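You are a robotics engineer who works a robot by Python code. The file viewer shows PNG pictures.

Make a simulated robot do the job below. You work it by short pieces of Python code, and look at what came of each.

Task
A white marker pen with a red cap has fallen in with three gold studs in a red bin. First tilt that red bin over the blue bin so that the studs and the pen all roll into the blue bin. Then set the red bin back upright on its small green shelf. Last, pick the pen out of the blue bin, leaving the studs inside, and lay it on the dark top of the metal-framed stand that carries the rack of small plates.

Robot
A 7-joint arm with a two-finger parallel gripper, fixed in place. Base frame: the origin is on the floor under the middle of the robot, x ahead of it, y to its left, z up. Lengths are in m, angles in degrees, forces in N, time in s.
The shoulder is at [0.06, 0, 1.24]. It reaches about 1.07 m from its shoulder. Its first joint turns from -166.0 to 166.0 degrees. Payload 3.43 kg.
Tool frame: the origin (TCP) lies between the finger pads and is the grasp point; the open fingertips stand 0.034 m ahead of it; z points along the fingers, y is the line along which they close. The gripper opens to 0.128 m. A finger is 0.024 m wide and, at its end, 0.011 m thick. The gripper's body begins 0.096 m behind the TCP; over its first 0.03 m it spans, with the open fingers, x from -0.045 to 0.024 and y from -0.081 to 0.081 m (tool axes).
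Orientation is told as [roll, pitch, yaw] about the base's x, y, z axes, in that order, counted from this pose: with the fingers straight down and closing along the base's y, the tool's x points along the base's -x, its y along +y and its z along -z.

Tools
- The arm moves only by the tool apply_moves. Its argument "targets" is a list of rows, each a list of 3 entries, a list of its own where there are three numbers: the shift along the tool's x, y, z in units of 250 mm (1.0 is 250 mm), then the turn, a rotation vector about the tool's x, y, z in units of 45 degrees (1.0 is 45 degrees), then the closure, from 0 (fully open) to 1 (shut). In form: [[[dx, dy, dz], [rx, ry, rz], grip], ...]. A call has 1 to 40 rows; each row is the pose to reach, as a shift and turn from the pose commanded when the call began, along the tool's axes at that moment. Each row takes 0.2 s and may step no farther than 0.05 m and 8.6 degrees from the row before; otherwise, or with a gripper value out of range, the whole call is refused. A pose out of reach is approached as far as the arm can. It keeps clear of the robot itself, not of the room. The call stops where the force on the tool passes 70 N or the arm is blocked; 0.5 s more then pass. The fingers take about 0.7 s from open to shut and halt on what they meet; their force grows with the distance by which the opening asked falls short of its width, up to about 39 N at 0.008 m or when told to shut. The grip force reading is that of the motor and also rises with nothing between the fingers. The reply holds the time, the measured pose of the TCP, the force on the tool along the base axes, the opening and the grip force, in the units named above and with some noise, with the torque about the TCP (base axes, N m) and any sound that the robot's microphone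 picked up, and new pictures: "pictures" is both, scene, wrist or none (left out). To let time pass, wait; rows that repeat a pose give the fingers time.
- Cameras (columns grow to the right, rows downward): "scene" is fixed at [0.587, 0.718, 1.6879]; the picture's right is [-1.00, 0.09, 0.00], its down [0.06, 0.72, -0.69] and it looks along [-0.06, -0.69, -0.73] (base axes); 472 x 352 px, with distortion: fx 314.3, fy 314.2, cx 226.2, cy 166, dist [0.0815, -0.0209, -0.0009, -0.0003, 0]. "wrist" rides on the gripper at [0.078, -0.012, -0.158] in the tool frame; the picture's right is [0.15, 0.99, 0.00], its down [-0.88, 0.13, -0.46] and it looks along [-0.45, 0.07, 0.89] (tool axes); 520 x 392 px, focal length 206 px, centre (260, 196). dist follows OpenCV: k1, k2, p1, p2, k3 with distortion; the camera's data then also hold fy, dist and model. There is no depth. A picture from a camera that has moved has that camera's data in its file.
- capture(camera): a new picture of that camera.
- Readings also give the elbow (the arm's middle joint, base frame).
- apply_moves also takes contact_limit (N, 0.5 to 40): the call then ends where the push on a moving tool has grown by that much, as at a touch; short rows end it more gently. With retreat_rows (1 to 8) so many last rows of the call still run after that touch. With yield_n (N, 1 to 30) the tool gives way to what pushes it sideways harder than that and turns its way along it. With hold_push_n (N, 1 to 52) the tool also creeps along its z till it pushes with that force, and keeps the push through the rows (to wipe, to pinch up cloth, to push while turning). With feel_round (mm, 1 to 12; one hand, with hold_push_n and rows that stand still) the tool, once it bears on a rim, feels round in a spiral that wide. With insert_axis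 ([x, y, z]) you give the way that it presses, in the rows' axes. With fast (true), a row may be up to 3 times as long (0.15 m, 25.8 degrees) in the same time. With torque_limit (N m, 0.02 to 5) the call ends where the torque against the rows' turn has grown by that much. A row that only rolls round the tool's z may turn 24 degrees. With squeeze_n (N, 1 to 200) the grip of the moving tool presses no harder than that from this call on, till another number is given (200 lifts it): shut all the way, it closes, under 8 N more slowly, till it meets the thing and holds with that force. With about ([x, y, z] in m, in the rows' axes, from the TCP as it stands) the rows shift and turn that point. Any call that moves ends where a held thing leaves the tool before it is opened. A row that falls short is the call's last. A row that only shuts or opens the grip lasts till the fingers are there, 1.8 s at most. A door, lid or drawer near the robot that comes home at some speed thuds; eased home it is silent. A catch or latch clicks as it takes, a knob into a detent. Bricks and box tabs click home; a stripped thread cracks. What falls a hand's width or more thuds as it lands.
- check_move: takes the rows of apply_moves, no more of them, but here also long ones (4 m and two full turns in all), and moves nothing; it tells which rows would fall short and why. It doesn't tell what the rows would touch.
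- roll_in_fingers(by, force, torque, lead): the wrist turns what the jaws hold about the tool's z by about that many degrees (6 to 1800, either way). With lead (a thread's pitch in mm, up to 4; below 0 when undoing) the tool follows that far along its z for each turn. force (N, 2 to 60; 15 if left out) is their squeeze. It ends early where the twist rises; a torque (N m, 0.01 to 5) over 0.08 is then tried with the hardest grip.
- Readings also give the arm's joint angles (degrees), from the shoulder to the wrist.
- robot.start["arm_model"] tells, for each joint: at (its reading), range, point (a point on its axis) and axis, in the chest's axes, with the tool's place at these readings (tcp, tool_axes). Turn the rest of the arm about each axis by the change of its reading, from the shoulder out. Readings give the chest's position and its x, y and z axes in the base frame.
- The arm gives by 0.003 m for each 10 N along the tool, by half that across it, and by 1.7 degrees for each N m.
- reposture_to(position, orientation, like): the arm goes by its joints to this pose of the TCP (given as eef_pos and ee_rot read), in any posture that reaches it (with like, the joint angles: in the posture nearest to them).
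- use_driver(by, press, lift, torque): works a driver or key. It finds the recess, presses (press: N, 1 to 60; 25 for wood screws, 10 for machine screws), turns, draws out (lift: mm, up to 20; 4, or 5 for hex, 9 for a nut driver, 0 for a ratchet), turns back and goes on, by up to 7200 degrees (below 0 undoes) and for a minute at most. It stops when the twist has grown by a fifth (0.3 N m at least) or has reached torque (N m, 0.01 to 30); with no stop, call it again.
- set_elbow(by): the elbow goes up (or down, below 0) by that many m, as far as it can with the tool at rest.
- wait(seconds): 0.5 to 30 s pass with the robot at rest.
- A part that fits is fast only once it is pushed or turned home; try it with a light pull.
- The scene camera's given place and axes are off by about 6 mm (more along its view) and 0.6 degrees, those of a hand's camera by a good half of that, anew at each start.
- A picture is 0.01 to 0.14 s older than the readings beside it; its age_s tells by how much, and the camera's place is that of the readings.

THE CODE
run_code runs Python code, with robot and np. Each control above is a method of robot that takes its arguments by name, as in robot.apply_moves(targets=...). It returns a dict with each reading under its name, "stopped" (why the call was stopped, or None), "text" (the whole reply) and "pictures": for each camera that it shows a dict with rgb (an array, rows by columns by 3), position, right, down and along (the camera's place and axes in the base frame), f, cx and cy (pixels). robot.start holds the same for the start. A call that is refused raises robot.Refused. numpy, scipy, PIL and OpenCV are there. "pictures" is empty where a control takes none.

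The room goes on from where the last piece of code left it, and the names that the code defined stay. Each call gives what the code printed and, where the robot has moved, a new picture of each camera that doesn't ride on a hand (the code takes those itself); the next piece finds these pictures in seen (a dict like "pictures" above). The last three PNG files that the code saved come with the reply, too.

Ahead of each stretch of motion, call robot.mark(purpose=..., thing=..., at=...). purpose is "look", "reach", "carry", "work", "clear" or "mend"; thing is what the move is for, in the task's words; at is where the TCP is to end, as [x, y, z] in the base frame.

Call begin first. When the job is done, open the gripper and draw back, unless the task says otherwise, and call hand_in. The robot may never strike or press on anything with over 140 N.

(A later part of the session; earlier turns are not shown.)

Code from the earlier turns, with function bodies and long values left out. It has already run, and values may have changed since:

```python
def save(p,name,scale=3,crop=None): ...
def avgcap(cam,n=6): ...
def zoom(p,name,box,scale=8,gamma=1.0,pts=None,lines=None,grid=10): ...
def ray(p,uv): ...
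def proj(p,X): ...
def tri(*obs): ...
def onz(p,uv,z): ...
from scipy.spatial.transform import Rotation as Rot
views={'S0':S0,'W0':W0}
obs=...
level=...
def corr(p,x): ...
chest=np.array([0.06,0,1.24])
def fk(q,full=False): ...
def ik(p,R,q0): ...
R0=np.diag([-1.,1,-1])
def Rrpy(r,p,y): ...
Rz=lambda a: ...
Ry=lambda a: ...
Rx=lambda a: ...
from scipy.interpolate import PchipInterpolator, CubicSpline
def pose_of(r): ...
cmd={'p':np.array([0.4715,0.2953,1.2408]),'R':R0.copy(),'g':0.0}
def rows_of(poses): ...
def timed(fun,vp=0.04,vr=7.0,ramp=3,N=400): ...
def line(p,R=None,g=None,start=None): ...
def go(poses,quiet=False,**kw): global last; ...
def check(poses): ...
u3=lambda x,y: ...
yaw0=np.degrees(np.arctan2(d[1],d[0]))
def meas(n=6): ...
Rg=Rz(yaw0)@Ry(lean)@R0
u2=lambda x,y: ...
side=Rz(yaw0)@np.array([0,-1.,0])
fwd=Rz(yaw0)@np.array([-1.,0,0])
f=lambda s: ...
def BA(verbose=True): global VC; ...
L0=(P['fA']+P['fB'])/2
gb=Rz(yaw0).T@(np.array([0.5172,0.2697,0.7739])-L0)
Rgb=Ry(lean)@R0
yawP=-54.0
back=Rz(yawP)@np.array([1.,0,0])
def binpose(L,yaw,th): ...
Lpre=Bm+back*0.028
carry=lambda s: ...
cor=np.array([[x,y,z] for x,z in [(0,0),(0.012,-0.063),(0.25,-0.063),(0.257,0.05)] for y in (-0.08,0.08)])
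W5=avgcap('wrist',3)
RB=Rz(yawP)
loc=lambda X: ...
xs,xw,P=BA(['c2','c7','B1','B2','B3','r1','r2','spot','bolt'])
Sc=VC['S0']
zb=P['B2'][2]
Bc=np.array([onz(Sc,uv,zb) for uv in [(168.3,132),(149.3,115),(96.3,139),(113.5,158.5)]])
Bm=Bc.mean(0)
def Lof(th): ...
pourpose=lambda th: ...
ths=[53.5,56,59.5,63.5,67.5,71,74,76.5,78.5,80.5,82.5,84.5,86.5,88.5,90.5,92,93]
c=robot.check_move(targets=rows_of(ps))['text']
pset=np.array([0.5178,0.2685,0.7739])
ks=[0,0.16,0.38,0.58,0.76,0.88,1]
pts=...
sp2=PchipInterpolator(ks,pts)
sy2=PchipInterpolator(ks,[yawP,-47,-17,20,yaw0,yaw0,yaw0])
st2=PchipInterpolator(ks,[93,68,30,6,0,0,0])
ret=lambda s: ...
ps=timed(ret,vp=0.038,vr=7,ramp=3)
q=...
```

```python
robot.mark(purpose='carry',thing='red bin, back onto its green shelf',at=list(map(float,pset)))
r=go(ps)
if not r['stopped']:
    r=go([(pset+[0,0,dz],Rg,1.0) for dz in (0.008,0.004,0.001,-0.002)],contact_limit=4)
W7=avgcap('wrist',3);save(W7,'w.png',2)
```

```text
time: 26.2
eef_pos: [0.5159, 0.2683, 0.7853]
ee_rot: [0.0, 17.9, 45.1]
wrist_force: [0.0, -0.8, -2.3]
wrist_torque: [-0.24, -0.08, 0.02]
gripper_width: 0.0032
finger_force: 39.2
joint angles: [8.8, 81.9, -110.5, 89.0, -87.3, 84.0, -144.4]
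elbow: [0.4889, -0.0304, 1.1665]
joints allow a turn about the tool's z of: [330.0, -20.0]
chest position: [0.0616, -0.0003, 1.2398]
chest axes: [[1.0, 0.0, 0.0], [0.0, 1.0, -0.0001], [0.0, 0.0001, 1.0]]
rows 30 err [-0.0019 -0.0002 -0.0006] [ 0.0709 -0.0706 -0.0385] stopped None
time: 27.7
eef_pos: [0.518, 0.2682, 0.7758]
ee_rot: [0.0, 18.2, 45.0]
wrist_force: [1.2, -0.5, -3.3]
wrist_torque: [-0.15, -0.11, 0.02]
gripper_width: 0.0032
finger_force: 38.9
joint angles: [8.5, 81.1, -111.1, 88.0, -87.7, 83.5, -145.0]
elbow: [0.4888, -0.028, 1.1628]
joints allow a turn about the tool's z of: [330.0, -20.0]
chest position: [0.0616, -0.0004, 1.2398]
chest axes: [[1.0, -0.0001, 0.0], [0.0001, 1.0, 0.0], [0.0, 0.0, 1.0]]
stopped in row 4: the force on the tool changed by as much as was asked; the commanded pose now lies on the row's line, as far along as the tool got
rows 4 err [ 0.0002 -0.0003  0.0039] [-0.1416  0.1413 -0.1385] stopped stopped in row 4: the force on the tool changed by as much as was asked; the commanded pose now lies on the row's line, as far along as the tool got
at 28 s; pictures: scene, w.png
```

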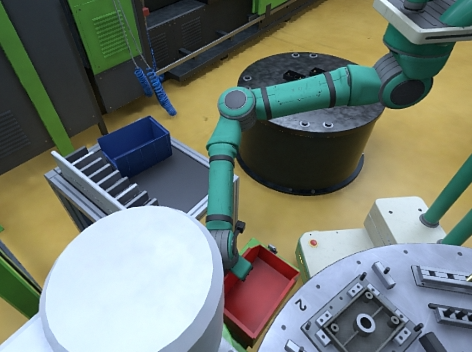

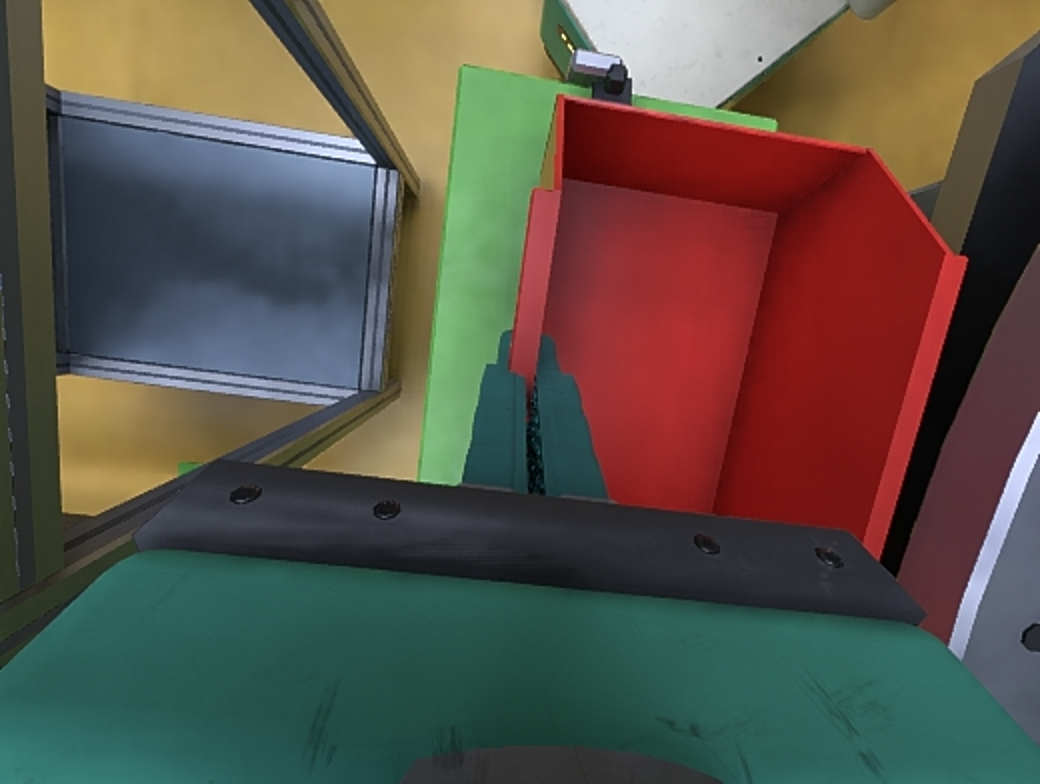

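```python
# blue frame: x to far wall, y along the length toward the rack
def Rpick(lean,side_lean=0,dyaw=0): return RB@Rx(lean)@Ry(-side_lean)@Rz(-90+dyaw)@R0
def blue(x,y,z): return np.r_[(Bm+RB@np.array([x,y,0]))[:2],z]
print(Rpick(15,5))
q0=np.array([45,95,-100,55,-90,75,0.])
for xyz in [(-0.02,-0.03,0.97),(-0.055,0,0.81),(-0.055,-0.02,0.81),(0,-0.02,0.81),(0.04,-0.02,0.81)]:
    for le in (0,8,15,22):
        q,e=ik(blue(*xyz),Rpick(le),q0);print(xyz,le,q.round(),round(e,1))
```

```text
[[ 0.7815  0.5673  0.2598]
 [ 0.5678 -0.8192  0.081 ]
 [ 0.2588  0.0842 -0.9623]]
(-0.02, -0.03, 0.97) 0 [ 33.  90. -97.  32. -84.  87. -37.] 0.0
(-0.02, -0.03, 0.97) 8 [ 41.  89. -93.  44. -84.  81. -33.] 0.0
(-0.02, -0.03, 0.97) 15 [ 46.  88. -90.  51. -84.  76. -32.] 0.0
(-0.02, -0.03, 0.97) 22 [ 51.  85. -87.  57. -84.  71. -32.] 0.0
(-0.055, 0, 0.81) 0 [ 26.  78. -95.  22. -90.  77. -39.] 0.0
(-0.055, 0, 0.81) 8 [ 36.  78. -94.  39. -90.  71. -33.] 0.0
(-0.055, 0, 0.81) 15 [ 42.  76. -93.  47. -90.  66. -32.] 0.0
(-0.055, 0, 0.81) 22 [ 46.  74. -92.  53. -90.  60. -32.] 0.0
(-0.055, -0.02, 0.81) 0 [ 32.  79. -97.  34. -91.  77. -34.] 0.0
(-0.055, -0.02, 0.81) 8 [ 40.  78. -95.  45. -91.  71. -31.] 0.0
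(-0.055, -0.02, 0.81) 15 [ 45.  76. -94.  52. -91.  65. -30.] 0.0
(-0.055, -0.02, 0.81) 22 [ 50.  74. -92.  57. -91.  60. -31.] 0.0
(0, -0.02, 0.81) 0 [  24.   79. -105.   11.  -78.   74.  -48.] 20.8
(0, -0.02, 0.81) 8 [  26.   78. -100.   11.  -77.   71.  -52.] 6.5
(0, -0.02, 0.81) 15 [ 34.  76. -89.  25. -85.  68. -48.] 0.0
(0, -0.02, 0.81) 22 [ 41.  75. -88.  35. -85.  63. -47.] 0.0
(0.04, -0.02, 0.81) 0 [ 25.  79. -99.  11. -84.  71. -50.] 45.4
(0.04, -0.02, 0.81) 8 [ 27.  78. -98.  11. -78.  68. -53.] 31.8
(0.04, -0.02, 0.81) 15 [  29.   78. -100.   11.  -70.   65.  -58.] 21.3
(0.04, -0.02, 0.81) 22 [  31.   77. -102.   11.  -61.   62.  -62.] 12.4
at 28 s; pictures: none, as the robot has not moved
```

```python
cmd['R']=Rg.copy();cmd['p']=pset+[0,0,0.0012]
robot.mark(purpose='clear',thing='red bin',at=list(map(float,pset-0.09*Rg[:,2])))
r=go([(pset.copy(),Rg,0.7)])
ph=blue(-0.025,-0.025,0.965);Rh=Rpick(10)
ks=[0,0.14,0.34,0.6,0.85,1]
sp3=PchipInterpolator(ks,np.array([pset,pset-0.085*Rg[:,2],[0.575,0.215,0.975],[0.68,-0.01,1.02],[0.81,-0.205,1.005],ph]))
sy3=PchipInterpolator([0,0.14,0.34,0.6,0.85,1],[yaw0,yaw0,15,-55,-122,-144]);sl3=PchipInterpolator([0,0.14,0.6,1],[18,18,4,10])
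trav=lambda s:(sp3(s),Rz(float(sy3(s)))@Ry(float(sl3(s)))@R0,0.7)
print(np.abs(trav(1)[1]-Rh).max())
ps=timed(trav,vp=0.04,vr=8.2,ramp=2)
c=robot.check_move(targets=rows_of(ps))['text'];print(c,len(ps))
if 'every row' in c and r['gripper_width']>0.03:
    robot.mark(purpose='reach',thing='marker pen in the blue bin',at=list(map(float,ph)))
    r=go(ps)
    W8=avgcap('wrist',4);S8=avgcap('scene',3);save(W8,'w.png');save(S8,'s.png')
```

```text
time: 28.6
eef_pos: [0.5175, 0.2687, 0.7747]
ee_rot: [0.0, 18.2, 45.0]
wrist_force: [0.2, -0.3, 0.4]
wrist_torque: [0.0, 0.02, 0.0]
gripper_width: 0.0388
finger_force: 0.0
joint angles: [8.5, 81.0, -111.1, 87.9, -87.8, 83.4, -145.0]
elbow: [0.4888, -0.028, 1.1628]
joints allow a turn about the tool's z of: [330.0, -20.0]
chest position: [0.0615, -0.0004, 1.2398]
chest axes: [[1.0, -0.0001, 0.0], [0.0001, 1.0, 0.0], [0.0, 0.0, 1.0]]
rows 1 err [-0.0003  0.0002  0.0008] [-0.1416  0.1413 -0.1385] stopped None
3.3306690738754696e-16
would fall short: row 27 (row 27: the arm is stretched; short by 0.021 m and 301.0 degrees; another posture of the arm reaches the last pose) 29
at 29 s; pictures: scene
```

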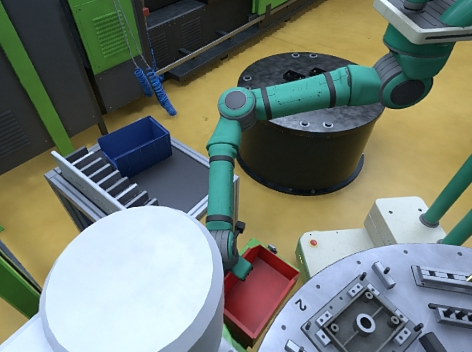

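```python
def rows_of(poses):
    out=[];prev=np.zeros(3)
    for p,R,g in poses:
        rv=np.degrees(Rot.from_matrix(cmd['R'].T@R).as_rotvec());n=np.linalg.norm(rv)
        if n>1:
            alt=rv*(n-360)/n
            if np.linalg.norm(alt-prev)<np.linalg.norm(rv-prev): rv=alt
        prev=rv
        out.append([list(map(float,cmd['R'].T@(p-cmd['p'])/0.25)),list(map(float,rv/45)),float(np.clip(g,0,1))])
    return out
c=robot.check_move(targets=rows_of(ps))['text'];print(c,len(ps))
if 'every row' in c:
    robot.mark(purpose='reach',thing='marker pen in the blue bin',at=list(map(float,ph)))
    r=go(ps)
    W8=avgcap('wrist',4);S8=avgcap('scene',3);save(W8,'w.png');save(S8,'s.png')
```

```text
every row is in reach 29
time: 34.7
eef_pos: [0.8306, -0.2485, 0.965]
ee_rot: [0.0, 9.9, -143.9]
wrist_force: [0.1, -1.1, -0.5]
wrist_torque: [0.02, -0.01, -0.01]
gripper_width: 0.0388
finger_force: 0.0
joint angles: [41.5, 93.6, -104.5, 46.6, -71.9, 73.7, -33.5]
elbow: [0.4116, -0.2615, 1.2574]
joints allow a turn about the tool's z of: [210.0, -140.0]
chest position: [0.0615, -0.0006, 1.2398]
chest axes: [[1.0, 0.0, 0.0], [0.0, 1.0, 0.0001], [0.0, -0.0001, 1.0]]
rows 29 err [ 0.0001 -0.0016  0.    ] [-0.0588  0.0809  0.1   ] stopped None
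at 35 s; pictures: scene, w.png, s.png
```

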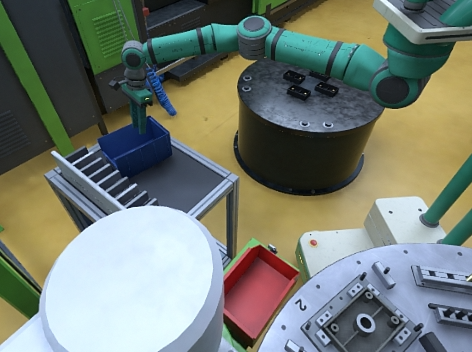

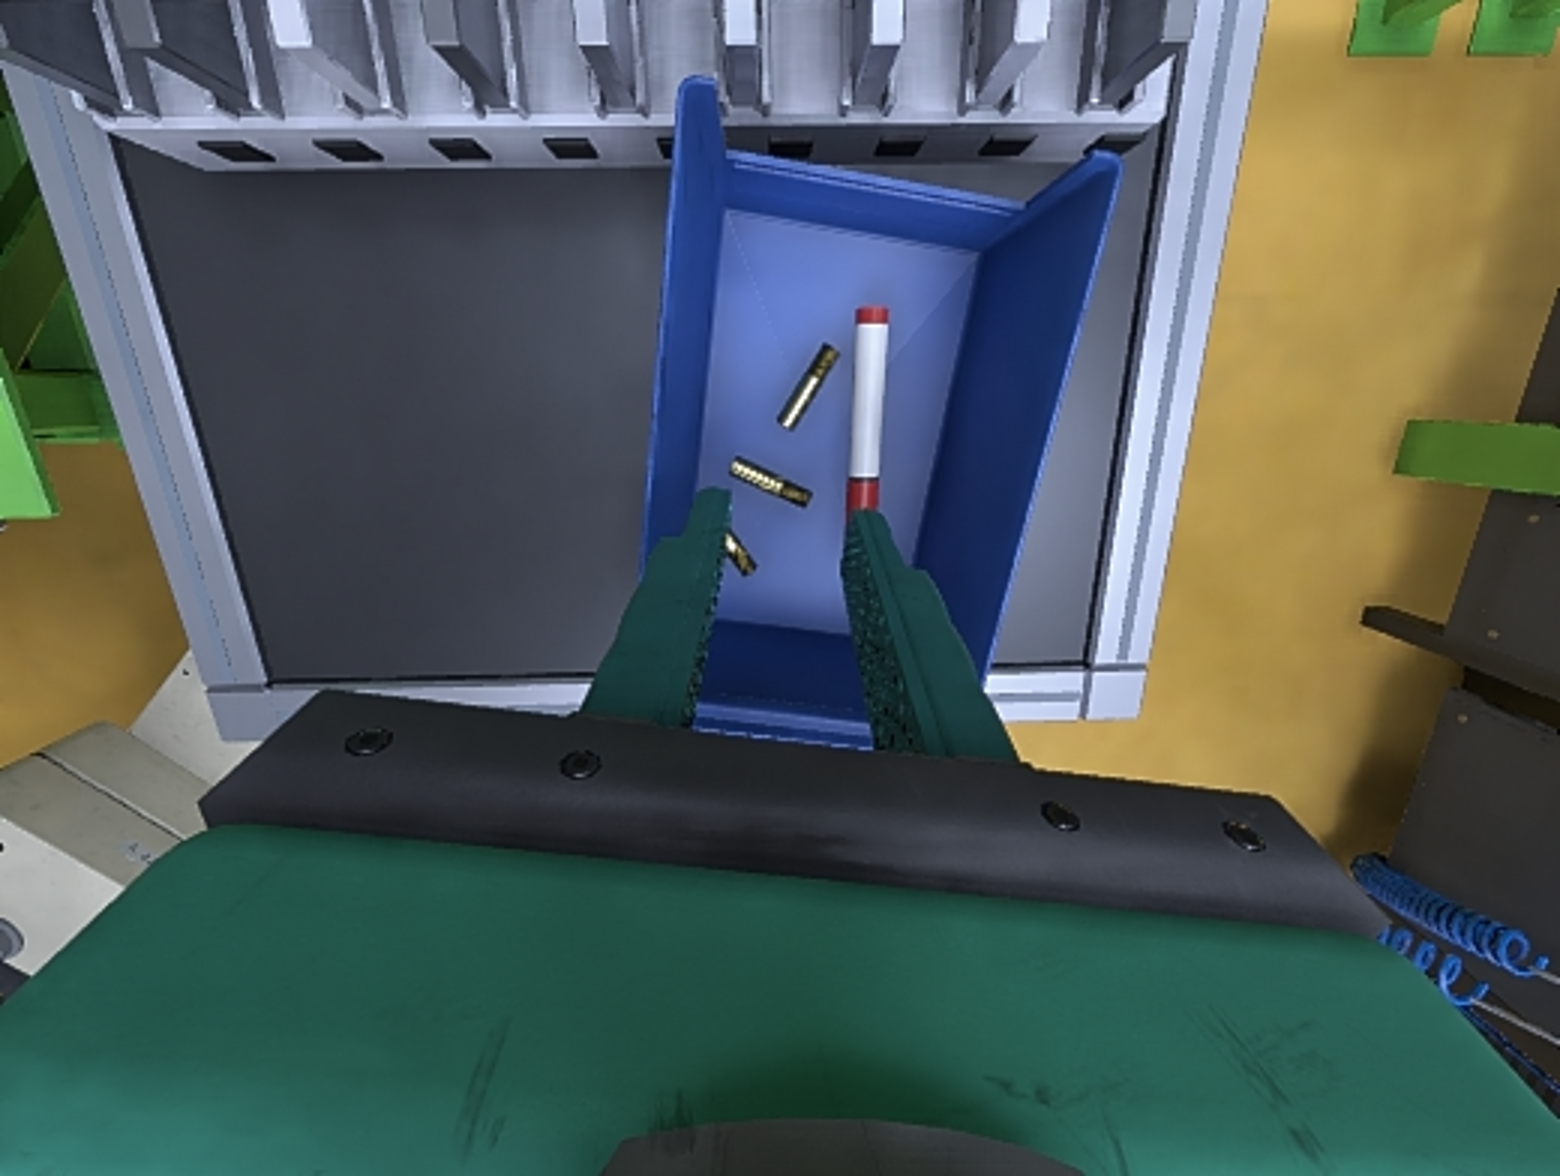

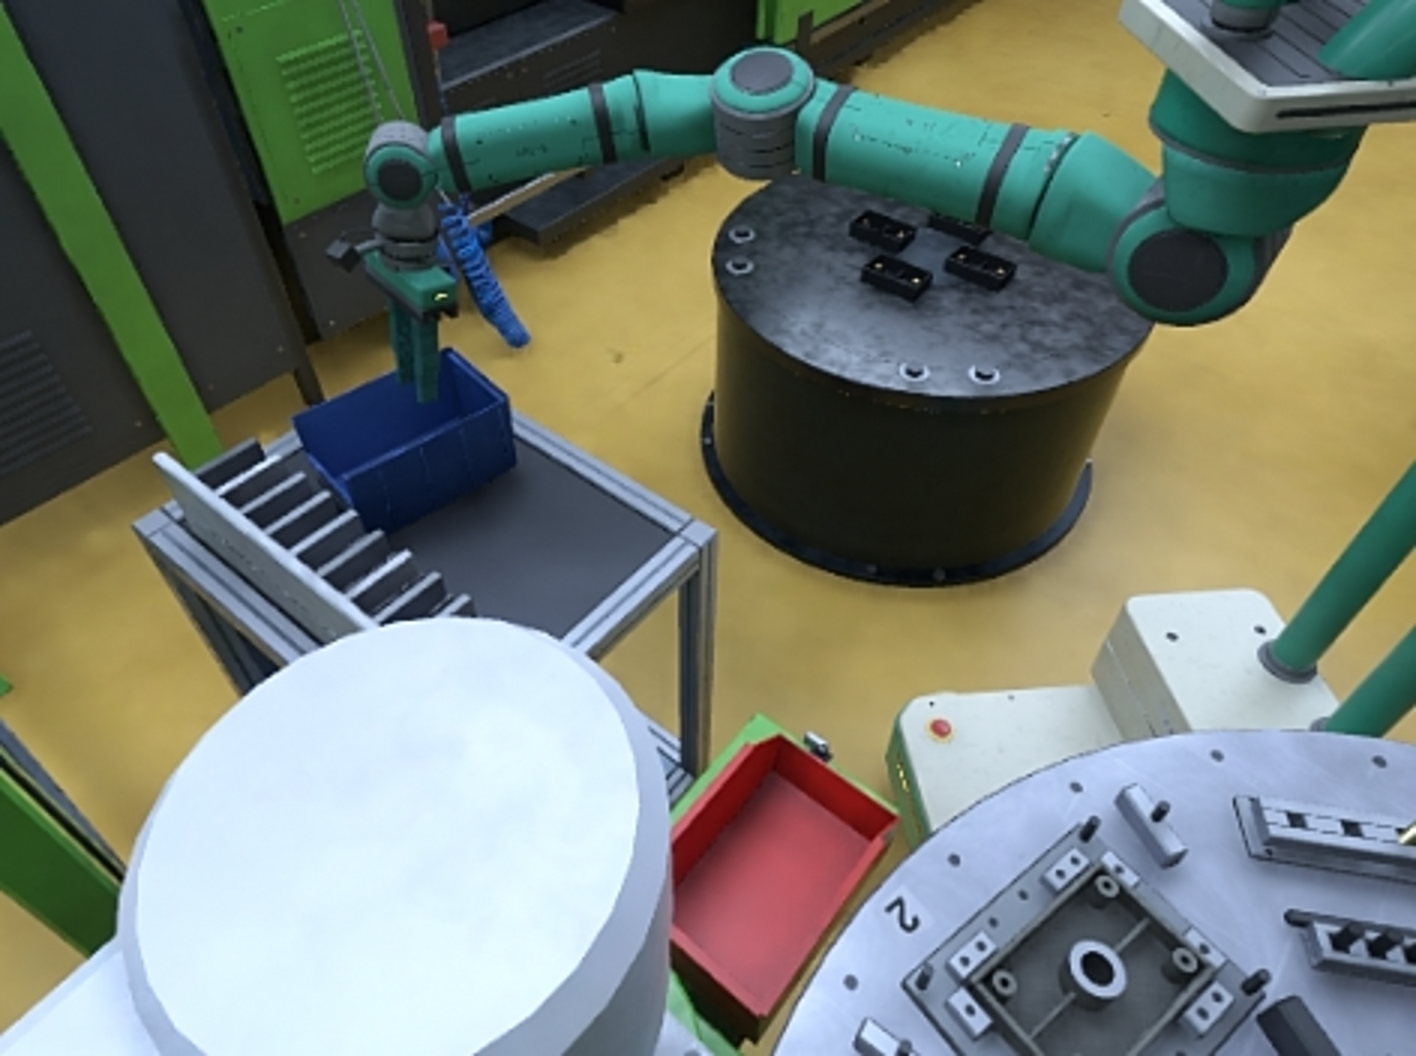

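```python
views['W8']=W8
obs['c2']['W8']=u3(268,685);obs['c1']['W8']=u3(222,741);obs['c4']['W8']=u3(205,688);obs['c7']['W8']=u3(1140,717)
obs['c8']={'W5':u3(746,265),'W8':u3(1088,667)};level[6].append('c8')
obs['bf1']={'W5':u3(1187,110),'W8':u3(979,252)}
obs['bfr']={'W5':u3(1232,170),'W8':u3(1027,203)}
xs,xw,P=BA(['c1','c2','c4','c7','c8','bf1','bfr','B2','B3']);V8=VC['W8']
zf=P['bf1'][2]
pe1=onz(V8,u3(872,308),zf+0.009);pe2=onz(V8,u3(871.5,324),zf+0.012);pe3=onz(V8,u3(863.5,479),zf+0.012)
print('pen',loc(pe1),loc(pe2),loc(pe3),np.linalg.norm(pe2-pe3),np.linalg.norm(P['p1']-P['p2']))
print('dia',np.linalg.norm(onz(V8,u3(852.5,400),zf+0.009)-onz(V8,u3(884,402),zf+0.009)))
print('studs',[loc(onz(V8,u3(*xy),zf+0.005)) for xy in [(839,350),(794,430),(812,488),(805,506),(757,563)]])
print('floor',[loc(onz(V8,u3(*xy),zf)) for xy in [(723,209),(979,252),(915,565),(800,628)]])
print('rim',[loc(onz(V8,u3(*xy),P['B2'][2])) for xy in [(679,90),(1120,170),(990,680),(641,570)]])
zoom(W8,'a.png',(205,15,385,255),5,0.8,grid=20)
```

```text
[ 0.0017 -0.0055 -0.0053] [ 0.5284 -0.0464  0.0233] [0.0002 0.001  0.0005] [-0.0535 -0.1926  0.008 ] 15.77213758531644
c1 [ 0.4657 -0.1069  0.7741] [array([0.2, 0.2]), array([-0., -0.]), array([ 0.1, -0.1])]
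c2 [ 0.5189 -0.1064  0.7729] [array([-0.2,  0.3]), array([ 0.2, -0.4]), array([-0.4, -0.1]), array([-0.2,  0. ])]
c4 [ 0.4918 -0.0805  0.7741] [array([-0.7,  0.1]), array([0. , 0.1]), array([ 0.3, -0.1]), array([0.1, 0.2])]
B2 [ 0.8162 -0.3828  0.891 ] [array([-0.5, -0.2]), array([ 0.1, -0.2]), array([-0. , -0.1])]
B3 [ 0.7332 -0.2614  0.7717] [array([0.1, 0.2]), array([-0.1,  0.1])]
c7 [ 0.8897 -0.5291  0.7735] [array([-0.1,  0.2]), array([0.1, 0.1]), array([-0.1,  0.1])]
c8 [ 0.8882 -0.474   0.7738] [array([-0.2, -0. ]), array([ 0. , -0.2])]
bf1 [ 0.9901 -0.2397  0.7824] [array([ 0. , -0.1]), array([0.1, 0. ])]
bfr [ 0.9956 -0.2349  0.8391] [array([-0. ,  0.1]), array([-0.1, -0. ])]
pen [ 0.0122  0.0731 -0.1006] [ 0.0129  0.0653 -0.0976] [ 0.0233 -0.0123 -0.0976] 0.07823764975059402 0.07874870983260057
dia 0.016873729869448805
studs [array([-0.0006,  0.0512, -0.1046]), array([-0.0179,  0.0076, -0.1046]), array([-0.0032, -0.022 , -0.1046]), array([-0.0055, -0.0326, -0.1046]), array([-0.0278, -0.0693, -0.1046])]
floor [array([-0.0688,  0.1078, -0.1096]), array([ 0.0628,  0.1084, -0.1096]), array([ 0.065 , -0.0589, -0.1096]), array([ 0.0036, -0.1075, -0.1096])]
rim [array([-0.0768,  0.1133, -0.001 ]), array([ 0.0743,  0.1138, -0.001 ]), array([ 0.0771, -0.0797, -0.001 ]), array([-0.0763, -0.0509, -0.001 ])]
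at 35 s; pictures: a.png
```

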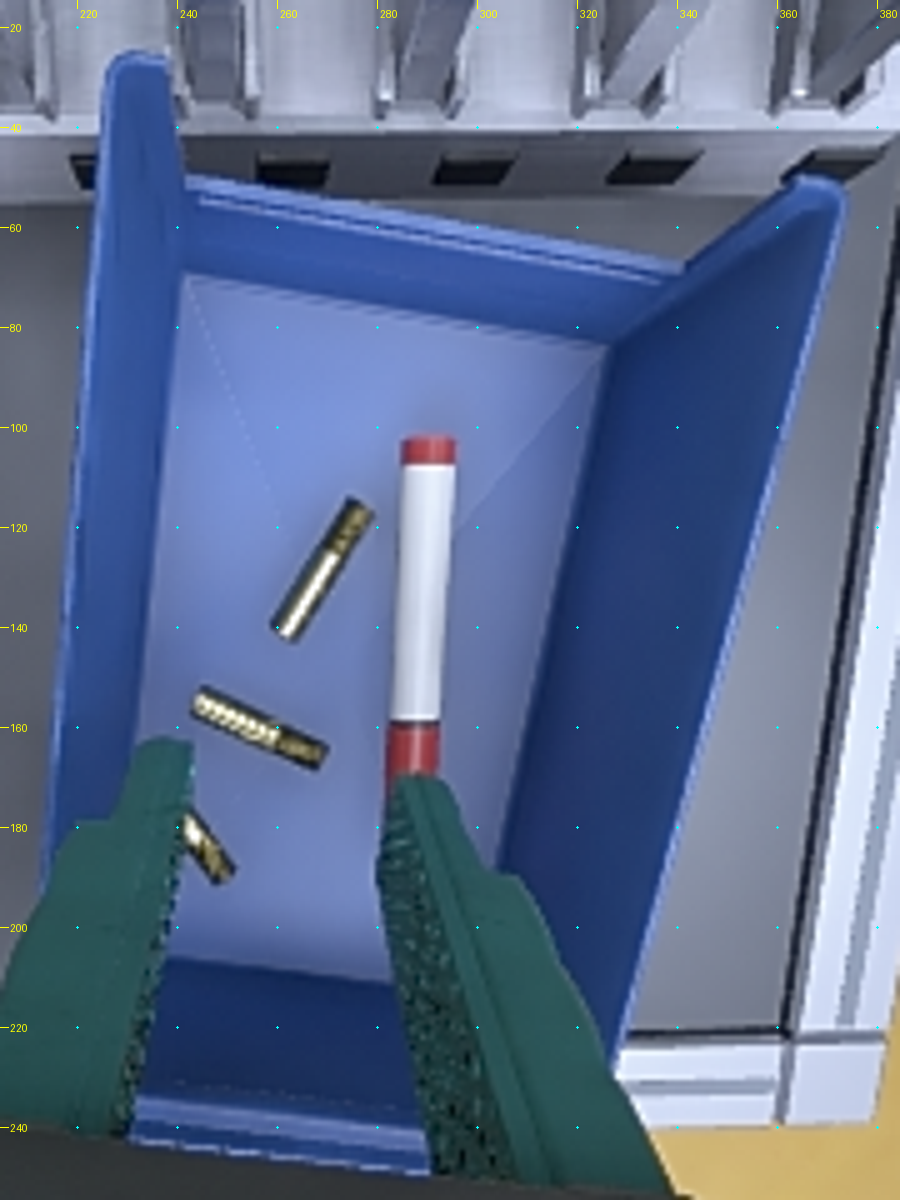

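```python
p8,R8=pose_of(last)
def tool_at(xy,ax,val):
    o,v=ray(W8,u3(*xy));o=R8.T@(o-p8);v=R8.T@v;return o+v*(val-o[ax])/v[ax]
print('rail',[tool_at(xy,2,-0.096) for xy in [(325,690),(1275,797)]],[tool_at(xy,0,0.024) for xy in [(325,690),(1275,797),(200,805),(1390,920),(210,828),(1390,940)]])
print('finger',[tool_at(xy,0,0.012) for xy in [(697,490),(731,492),(660,538),(585,712),(862,512),(880,515),(925,572),(1020,765)]])
ax=(pe2-pe3)/np.linalg.norm(pe2-pe3);dy=np.degrees(np.arctan2(ax[1],ax[0]))-36;print(dy)
pc=pe3+ax*0.014
zf=0.780
def Rgrasp(le,si): return Rz(yawP+dy)@Rx(le)@Ry(-si)@Rz(-90)@R0
q0=np.array(last['joint angles'])
for le in (0,5,10,15):
    for si in (6,9,12,15):
        R=Rgrasp(le,si)
        tipc=np.array([[x,y,0.034] for x in (-.011,.011) for y in (-0.026,0.026)])@R.T
        p=pc-R[:,2]*0.030;p[2]=zf+0.001-tipc[:,2].min()
        body=loc(p+np.array([[x,y,-0.096] for x in (-.024,.024) for y in (-0.068,0.068)])@R.T)
        q,e=ik(p,R,q0);wr=np.linalg.norm(p-0.251*R[:,2]-chest)
        penz=(R.T@(np.r_[pc[:2],zf+0.0088]-p))[2]
        print(le,si,p,'wrist',round(wr,4),'j4',q[3].round(),round(e,1),'body low',body[body[:,2].argmin()],'pen z tool',round(penz,4),robot.check_move(targets=rows_of([(p,R,0.73)]))['text'][:90])
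```

```text
rail [array([ 0.0261, -0.06  , -0.096 ]), array([ 0.0262,  0.063 , -0.096 ])] [array([ 0.024 , -0.0619, -0.0936]), array([ 0.024 ,  0.0661, -0.0935]), array([ 0.024 , -0.0619, -0.1124]), array([ 0.024 ,  0.0659, -0.112 ]), array([ 0.024 , -0.059 , -0.1148]), array([ 0.024 ,  0.0634, -0.1146])]
finger [array([ 0.012 , -0.0295,  0.0376]), array([ 0.012 , -0.0185,  0.0404]), array([ 0.012 , -0.0343, -0.0052]), array([ 0.012 , -0.0339, -0.0779]), array([0.012 , 0.0257, 0.0388]), array([0.012 , 0.0318, 0.0383]), array([ 0.012 ,  0.0381, -0.004 ]), array([ 0.012 ,  0.0383, -0.0787])]
7.64461266305495
0 6 [ 0.8771 -0.2665  0.8175] wrist 0.8541 j4 11.0 23.2 body low [-0.0554 -0.0329  0.0139] pen z tool 0.0289 would fall short: row 1 (row 1: the arm is stretched; short by 0.063 m and 5.0 degrees; no
0 9 [ 0.876  -0.2654  0.8186] wrist 0.8418 j4 11.0 13.8 body low [-0.0615 -0.0337  0.0109] pen z tool 0.0302 would fall short: row 1 (row 1: the arm is stretched; short by 0.045 m and 5.0 degrees; no
0 12 [ 0.875  -0.2643  0.8197] wrist 0.8298 j4 11.0 4.5 body low [-0.0673 -0.0345  0.0075] pen z tool 0.0315 would fall short: row 1 (row 1: the arm is stretched; short by 0.015 m and 2.0 degrees; no
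0 15 [ 0.8739 -0.2632  0.8206] wrist 0.8182 j4 25.0 0.0 body low [-0.0728 -0.0353  0.0037] pen z tool 0.0327 every row is in reach
5 6 [ 0.8752 -0.2683  0.8184] wrist 0.8428 j4 11.0 14.6 body low [-0.0541 -0.0431  0.0123] pen z tool 0.0298 would fall short: row 1 (row 1: the arm is stretched; short by 0.047 m and 3.0 degrees; no
5 9 [ 0.8742 -0.2672  0.8195] wrist 0.8304 j4 11.0 5.0 body low [-0.0602 -0.0435  0.0093] pen z tool 0.0311 would fall short: row 1 (row 1: the arm is stretched; short by 0.019 m and 2.0 degrees; no
5 12 [ 0.8731 -0.266   0.8205] wrist 0.8184 j4 25.0 0.0 body low [-0.066  -0.0439  0.0059] pen z tool 0.0324 every row is in reach
5 15 [ 0.8721 -0.2649  0.8214] wrist 0.8068 j4 35.0 0.0 body low [-0.0716 -0.0442  0.0022] pen z tool 0.0336 every row is in reach
10 6 [ 0.8734 -0.2701  0.8189] wrist 0.8326 j4 11.0 6.7 body low [-0.0528 -0.0529  0.0098] pen z tool 0.0307 would fall short: row 1 (row 1: the arm is stretched; short by 0.025 m and 1.0 degrees; no
10 9 [ 0.8723 -0.2689  0.82  ] wrist 0.8201 j4 23.0 0.0 body low [-0.0589 -0.053   0.0067] pen z tool 0.032 every row is in reach
10 12 [ 0.8713 -0.2678  0.821 ] wrist 0.808 j4 34.0 0.0 body low [-0.0648 -0.0529  0.0034] pen z tool 0.0332 every row is in reach
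10 15 [ 0.8703 -0.2666  0.8219] wrist 0.7964 j4 41.0 0.0 body low [-0.0704 -0.0528 -0.0003] pen z tool 0.0343 every row is in reach
15 6 [ 0.8715 -0.2719  0.8191] wrist 0.8236 j4 15.0 0.0 body low [-0.0515 -0.0624  0.0063] pen z tool 0.0315 every row is in reach
15 9 [ 0.8705 -0.2707  0.8202] wrist 0.811 j4 32.0 0.0 body low [-0.0577 -0.0621  0.0033] pen z tool 0.0327 every row is in reach
15 12 [ 0.8695 -0.2695  0.8212] wrist 0.7989 j4 40.0 0.0 body low [-0.0636 -0.0617  0.0001] pen z tool 0.0338 every row is in reach
15 15 [ 0.8685 -0.2684  0.8221] wrist 0.7872 j4 46.0 0.0 body low [-0.0693 -0.0612 -0.0035] pen z tool 0.0349 every row is in reach
at 35 s; pictures: scene
```

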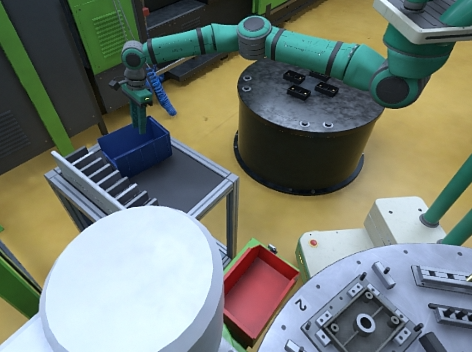

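```python
Rp=Rgrasp(18,7)
tipc=np.array([[x,y,0.034] for x in (-.011,.011) for y in (-0.026,0.026)])@Rp.T
pc=pe3+ax*0.018-Rp[:,1]*0.0012
pp=pc-Rp[:,2]*0.032;pp[2]=zf+0.001-tipc[:,2].min();print(pp)
ps=timed(line(pp-Rp[:,2]*0.025,Rp,0.73),vp=0.03,ramp=2)
c=robot.check_move(targets=rows_of(ps+[(pp+Rp[:,2]*0.006,Rp,0.73)]))['text'];print(c)
if 'every row' in c:
    robot.mark(purpose='reach',thing='marker pen in the blue bin',at=list(map(float,pp)))
    r=go(ps)
    W9=avgcap('wrist',4);save(W9,'w.png')
```

```text
[ 0.8716 -0.2691  0.8195]
every row is in reach
time: 36.5
eef_pos: [0.8646, -0.2715, 0.8435]
ee_rot: [7.0, 17.9, -136.2]
wrist_force: [0.0, 0.6, 0.2]
wrist_torque: [-0.03, -0.01, 0.01]
gripper_width: 0.0357
finger_force: 0.0
joint angles: [39.9, 82.1, -103.1, 37.1, -75.1, 58.6, -48.9]
elbow: [0.415, -0.2436, 1.1719]
joints allow a turn about the tool's z of: [230.0, -120.0]
chest position: [0.0615, -0.0006, 1.2398]
chest axes: [[1.0, -0.0001, 0.0001], [0.0001, 1.0, 0.0001], [-0.0001, -0.0001, 1.0]]
rows 7 err [0.0007 0.0007 0.0004] [-0.0691  0.0723  0.1554] stopped None
at 36 s; pictures: scene, w.png
```

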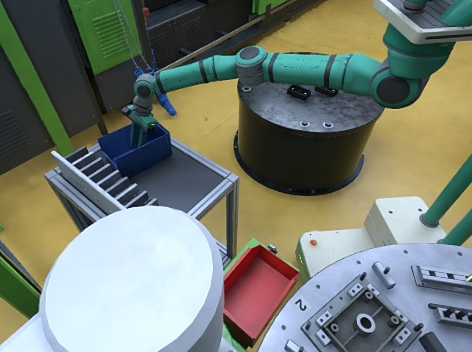

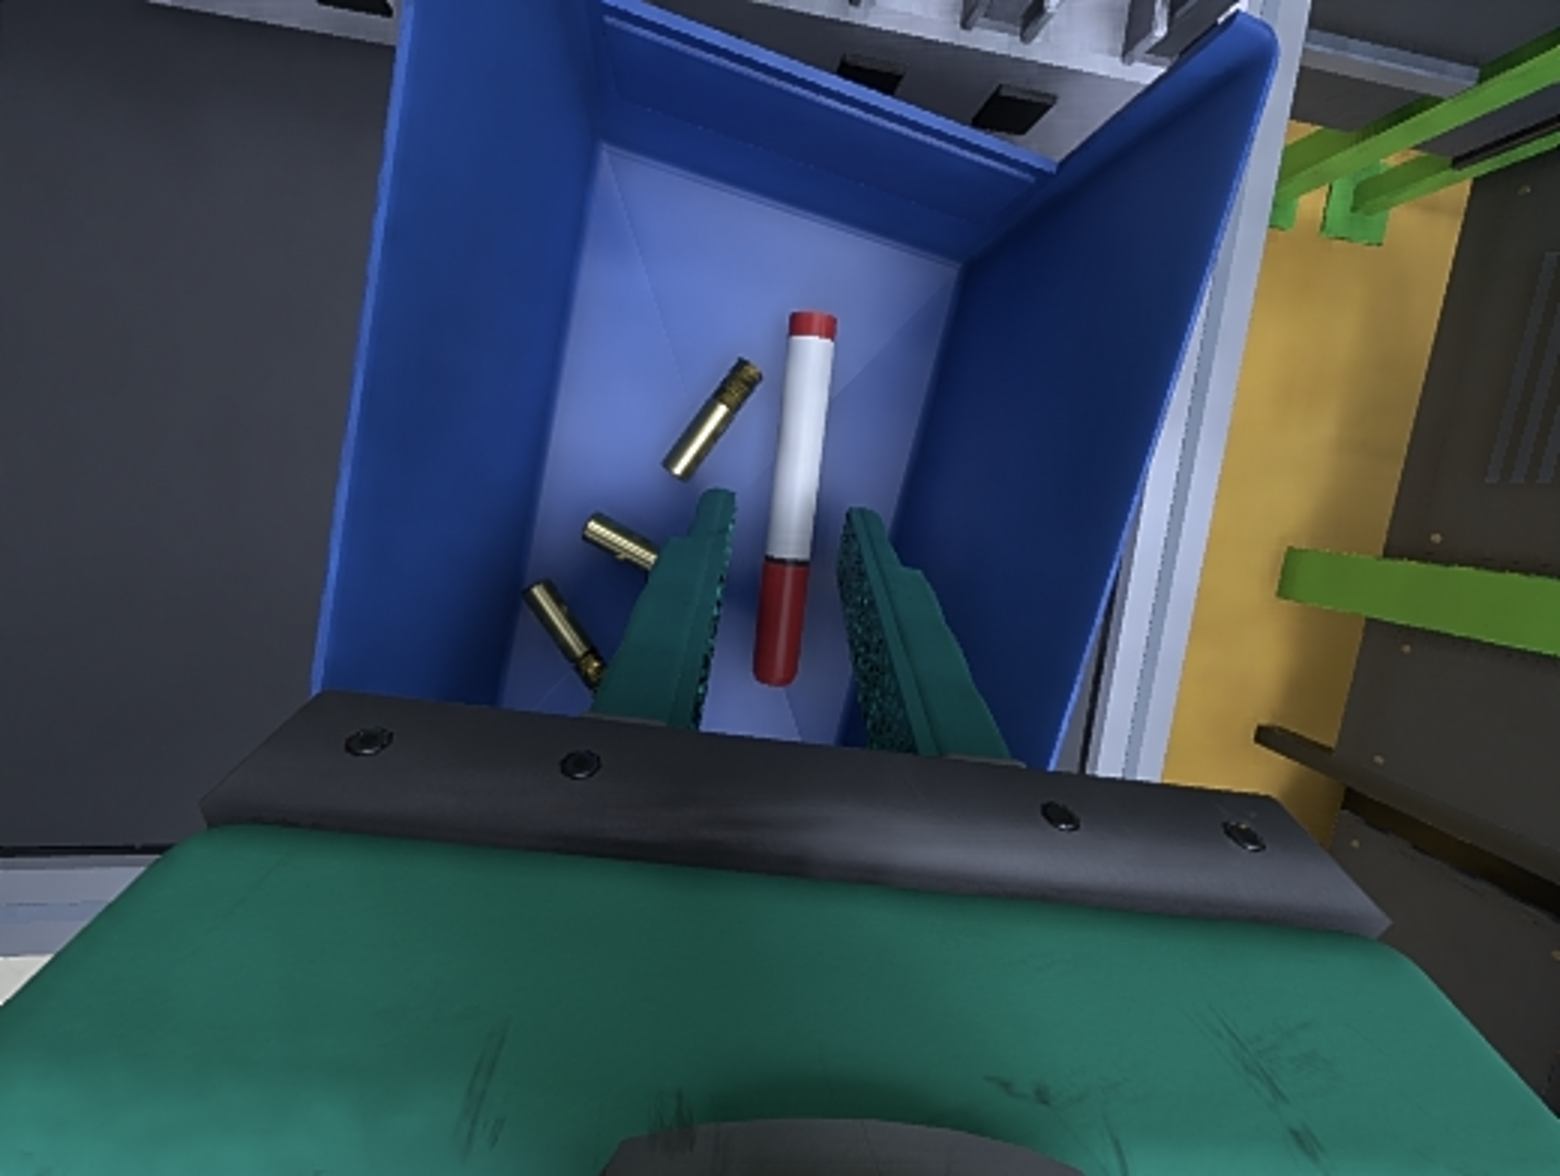

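```python
views['W9']=W9
obs['bf1']['W9']=u3(961,266);obs['bfr']['W9']=u3(1057,163)
obs['bf2']={'W8':u3(723,209),'W9':u3(602,141)};level.append(['bf1','bf2'])
obs['q1']={'W8':u3(871.5,323),'W9':u3(811.5,336)};obs['q2']={'W8':u3(863.5,478),'W9':u3(787,559)};level.append(['q1','q2'])
obs['t1']={'W8':u3(786,425),'W9':u3(673,472)};obs['t2']={'W8':u3(832,348),'W9':u3(752,364)};obs['t3']={'W8':u3(732,466),'W9':u3(589,524)};level.append(['t1','t2','t3'])
xs,xw,P=BA(['bf1','bf2','q1','q2','t1','t2','t3','c2','B3','B2'])
p9,R9=pose_of(last)
print([R9.T@(P[n]-p9) for n in ('q1','q2','t1')],R9.T@(onz(VC['W8'],u3(812,488),P['t1'][2])-p9),R9.T@(onz(VC['W9'],u3(774,686),P['q1'][2]-0.008)-p9))
```

```text
[ 0.0017 -0.0054 -0.0052] [ 0.5342 -0.0508  0.0347] [0.     0.001  0.0005] [-0.0573 -0.1983 -0.0033] 19.378965502660883
c2 [ 0.5191 -0.1068  0.7724] [array([-0.2,  0.4]), array([ 0.2, -0.4]), array([-0.4, -0.1]), array([-0.2,  0.1])]
B2 [ 0.8163 -0.3834  0.8907] [array([-0.5, -0.3]), array([ 0. , -0.2]), array([-0. , -0.1])]
B3 [ 0.7333 -0.2617  0.7716] [array([0.1, 0.1]), array([-0.1,  0.1])]
bf1 [ 0.9912 -0.2406  0.7796] [array([-0.4, -0.2]), array([0. , 0.3]), array([ 0. , -0.5])]
bf2 [ 0.9135 -0.1335  0.7797] [array([ 0.3, -0.2]), array([-0.2,  0.1])]
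q1 [ 0.9277 -0.2249  0.7883] [array([0.1, 0. ]), array([-0., -0.])]
q2 [ 0.8699 -0.2798  0.7882] [array([-0. ,  0.1]), array([ 0., -0.])]
t1 [ 0.8595 -0.229   0.7854] [array([-0.4,  0.3]), array([ 0.2, -0.2])]
t2 [ 0.9055 -0.2188  0.7854] [array([ 0.1, -0.2]), array([-0.1,  0.1])]
t3 [ 0.8242 -0.2233  0.7853] [array([ 0.3, -0.1]), array([-0.2,  0.1])]
[array([0.057 , 0.0007, 0.0771]), array([-0.0188,  0.0033,  0.0528]), array([ 0.0067, -0.0417,  0.0586])] [-0.0254 -0.0249  0.0502] [-0.0711  0.0059  0.0446]
at 36 s; pictures: none, as the robot has not moved
```

```python
p0=cmd['p'].copy()
ps=[(p0+Rp[:,2]*d,Rp,0.77) for d in (0.008,0.016,0.021,0.025,0.028,0.031,0.033)]
r=go(ps,contact_limit=3)
p,_=pose_of(r);cmd['R']=Rp.copy()
print('lowest tip z',p[2]+tipc[:,2].min())
W10=avgcap('wrist',2);save(W10,'w1.png',2)
if p[2]+tipc[:,2].min()<0.783:
    r=go([(cmd['p'].copy(),Rp,1.0)],squeeze_n=18)
    W11=avgcap('wrist',2);save(W11,'w.png',3)
```

```text
time: 38.7
eef_pos: [0.8727, -0.2695, 0.8175]
ee_rot: [7.0, 17.9, -136.2]
wrist_force: [0.7, -0.1, 1.8]
wrist_torque: [0.01, 0.02, 0.01]
gripper_width: 0.0296
finger_force: 0.0
joint angles: [34.6, 79.1, -101.4, 26.4, -73.7, 58.9, -54.8]
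elbow: [0.4321, -0.2094, 1.1488]
joints allow a turn about the tool's z of: [230.0, -120.0]
chest position: [0.0615, -0.0005, 1.2398]
chest axes: [[1.0, -0.0001, 0.0001], [0.0001, 1.0, 0.0001], [-0.0001, -0.0001, 1.0]]
stopped in row 7: the force on the tool changed by as much as was asked; the commanded pose now lies on the row's line, as far along as the tool got
rows 7 err [-0.0013 -0.0014  0.0055] [-0.0691  0.0723  0.1554] stopped stopped in row 7: the force on the tool changed by as much as was asked; the commanded pose now lies on the row's line, as far along as the tool got
lowest tip z 0.7789923981009083
time: 40.3
eef_pos: [0.8712, -0.2696, 0.8169]
ee_rot: [7.0, 17.9, -136.2]
wrist_force: [-0.1, -0.3, -0.1]
mean force: [0.22, -0.02, 0.55]
wrist_torque: [-0.01, 0.0, -0.03]
gripper_width: 0.0155
finger_force: 15.3
joint angles: [35.1, 79.1, -101.5, 27.2, -73.8, 58.6, -54.5]
elbow: [0.4311, -0.214, 1.1501]
joints allow a turn about the tool's z of: [230.0, -120.0]
chest position: [0.0615, -0.0005, 1.2398]
chest axes: [[1.0, -0.0001, 0.0], [0.0001, 1.0, 0.0001], [0.0, -0.0001, 1.0]]
rows 1 err [-0.0015 -0.0001 -0.0006] [-0.0691  0.0723  0.1554] stopped None
at 40 s; pictures: scene, w1.png, w.png
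```

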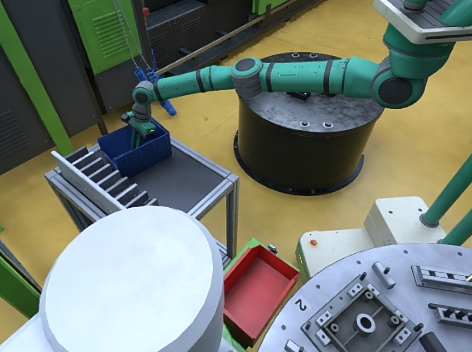

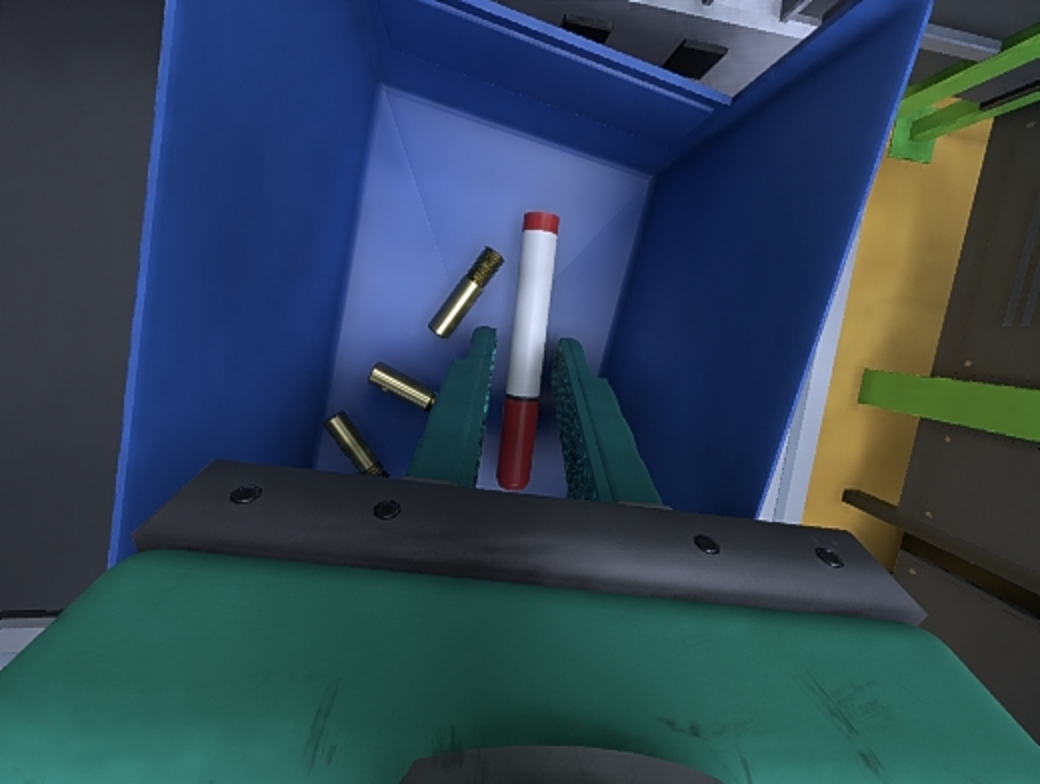

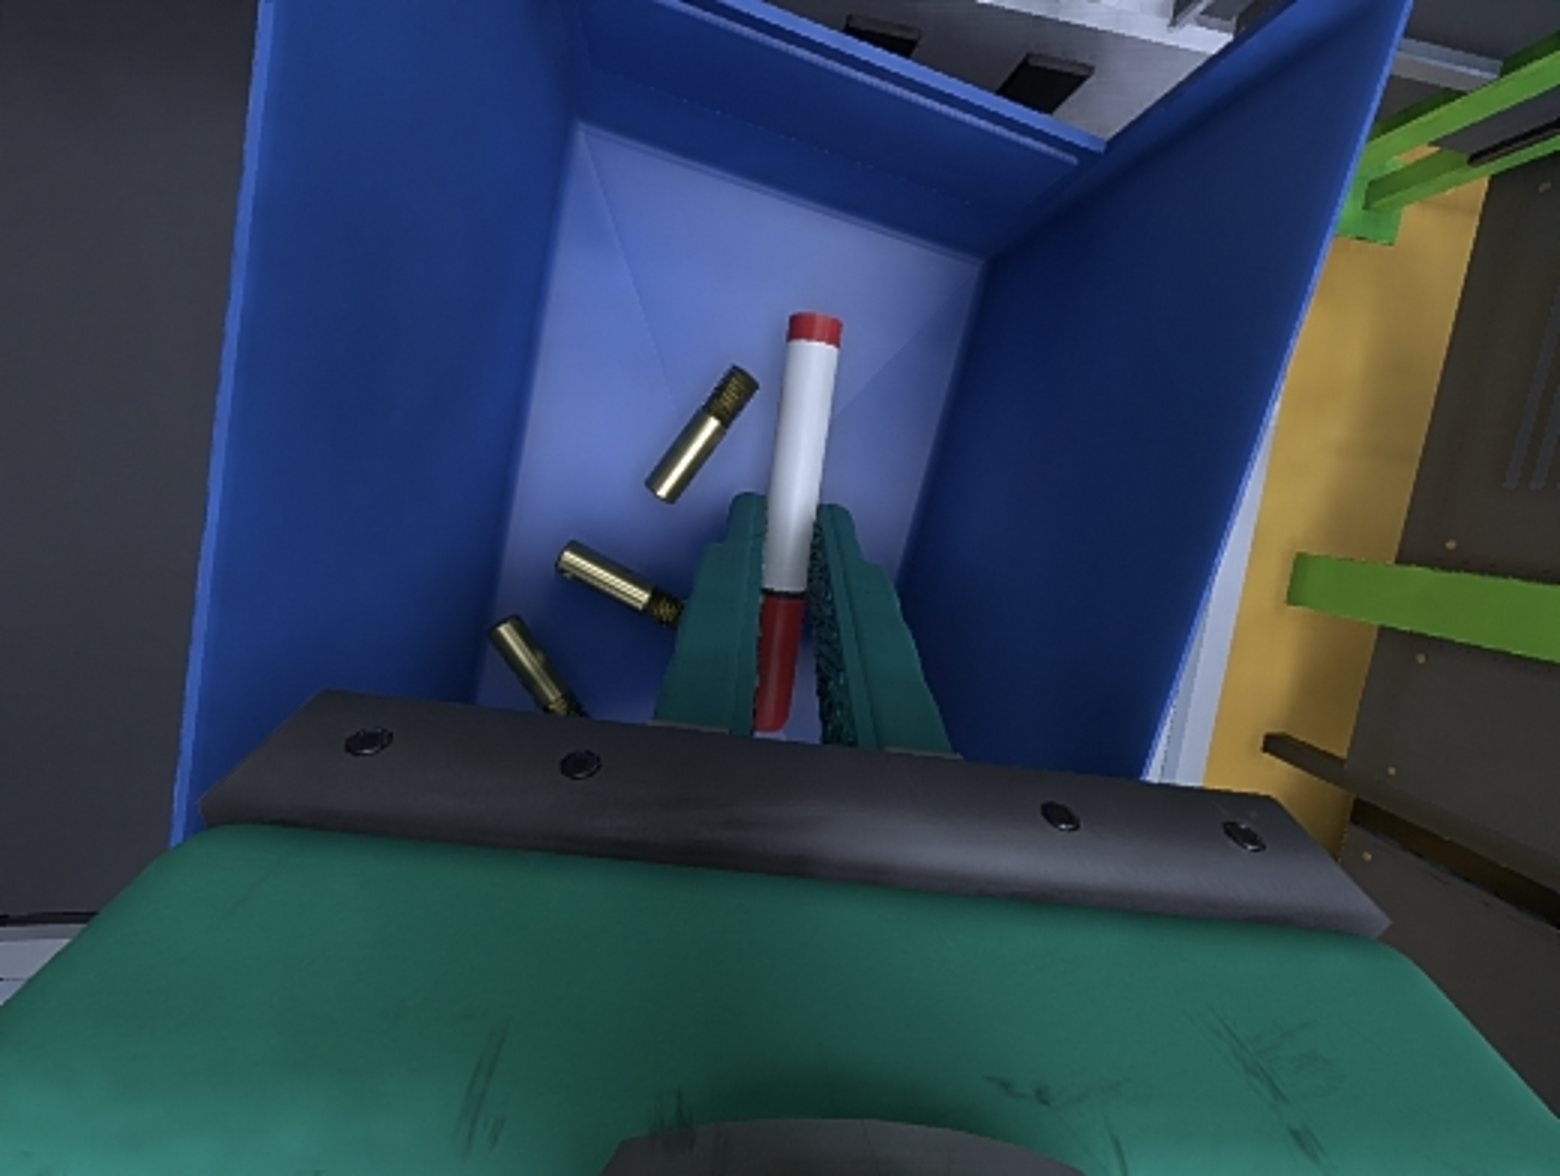

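```python
Rl=Rgrasp(18,0)
spot=np.array([0.701,-0.097,0.772+0.0088]);print(proj(VC['W8'],spot)*3,proj(VC['S0'],spot))
pl=spot-Rl[:,2]*0.032
p0=cmd['p'].copy()
ks=[0,0.28,0.42,0.58,0.74,1]
dv=pl-p0;dv[2]=0
sp4=PchipInterpolator(ks,np.array([p0,p0+dv*0.07+[0,0,0.115],p0+dv*0.25+[0,0,0.165],p0+dv*0.6+[0,0,0.165],p0+dv*0.88+[0,0,0.11],pl+[0,0,0.012]]))
ss=PchipInterpolator([0,0.25,0.8,1],[7,7,0,0])
ps=timed(lambda s:(sp4(s),Rgrasp(18,float(ss(s))),1.0),vp=0.032,ramp=3)
c=robot.check_move(targets=rows_of(ps))['text'];print(c)
if 'every row' in c:
    robot.mark(purpose='carry',thing='marker pen, onto the dark top of the stand',at=list(map(float,pl)))
    r=go(ps)
    if not r['stopped'] and r['gripper_width']>0.012:
        r=go([(pl+[0,0,dz],Rl,1.0) for dz in (0.008,0.005,0.002,-0.001,-0.004,-0.007)],contact_limit=2.5);cmd['R']=Rl.copy()
    W12=avgcap('wrist',2);save(W12,'w.png',3)
```

```text
[[413.7912 464.4055]] [[178.2927 181.3822]]
every row is in reach
time: 44.3
eef_pos: [0.6931, -0.1059, 0.8216]
ee_rot: [0.1, 18.1, -136.2]
wrist_force: [0.1, 0.1, -0.7]
wrist_torque: [0.01, -0.02, 0.0]
gripper_width: 0.0155
finger_force: 15.7
joint angles: [56.3, 88.9, -113.6, 93.0, -90.0, 48.5, -7.7]
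elbow: [0.3313, -0.34, 1.2166]
joints allow a turn about the tool's z of: [180.0, -160.0]
chest position: [0.0615, -0.0006, 1.2398]
chest axes: [[1.0, -0.0001, 0.0001], [0.0001, 1.0, 0.0001], [-0.0001, -0.0001, 1.0]]
rows 18 err [-0.0007 -0.0021 -0.0016] [ 0.0004 -0.138   0.1244] stopped None
time: 45.6
eef_pos: [0.6934, -0.1058, 0.8135]
ee_rot: [0.1, 18.0, -136.2]
wrist_force: [-0.6, -1.3, 1.2]
wrist_torque: [-0.07, 0.01, 0.03]
gripper_width: 0.0155
finger_force: 15.0
joint angles: [56.0, 88.3, -114.1, 92.3, -90.3, 48.2, -7.9]
elbow: [0.3341, -0.3402, 1.2114]
joints allow a turn about the tool's z of: [180.0, -160.0]
chest position: [0.0615, -0.0006, 1.2398]
chest axes: [[1.0, -0.0001, 0.0001], [0.0001, 1.0, 0.0001], [-0.0001, -0.0001, 1.0]]
stopped in row 4: the force on the tool changed by as much as was asked; the commanded pose now lies on the row's line, as far along as the tool got
rows 6 err [-0.0004 -0.002   0.0093] [-0.0687 -0.0657  0.1245] stopped stopped in row 4: the force on the tool changed by as much as was asked; the commanded pose now lies on the row's line, as far along as the tool got
at 46 s; pictures: scene, w.png
```

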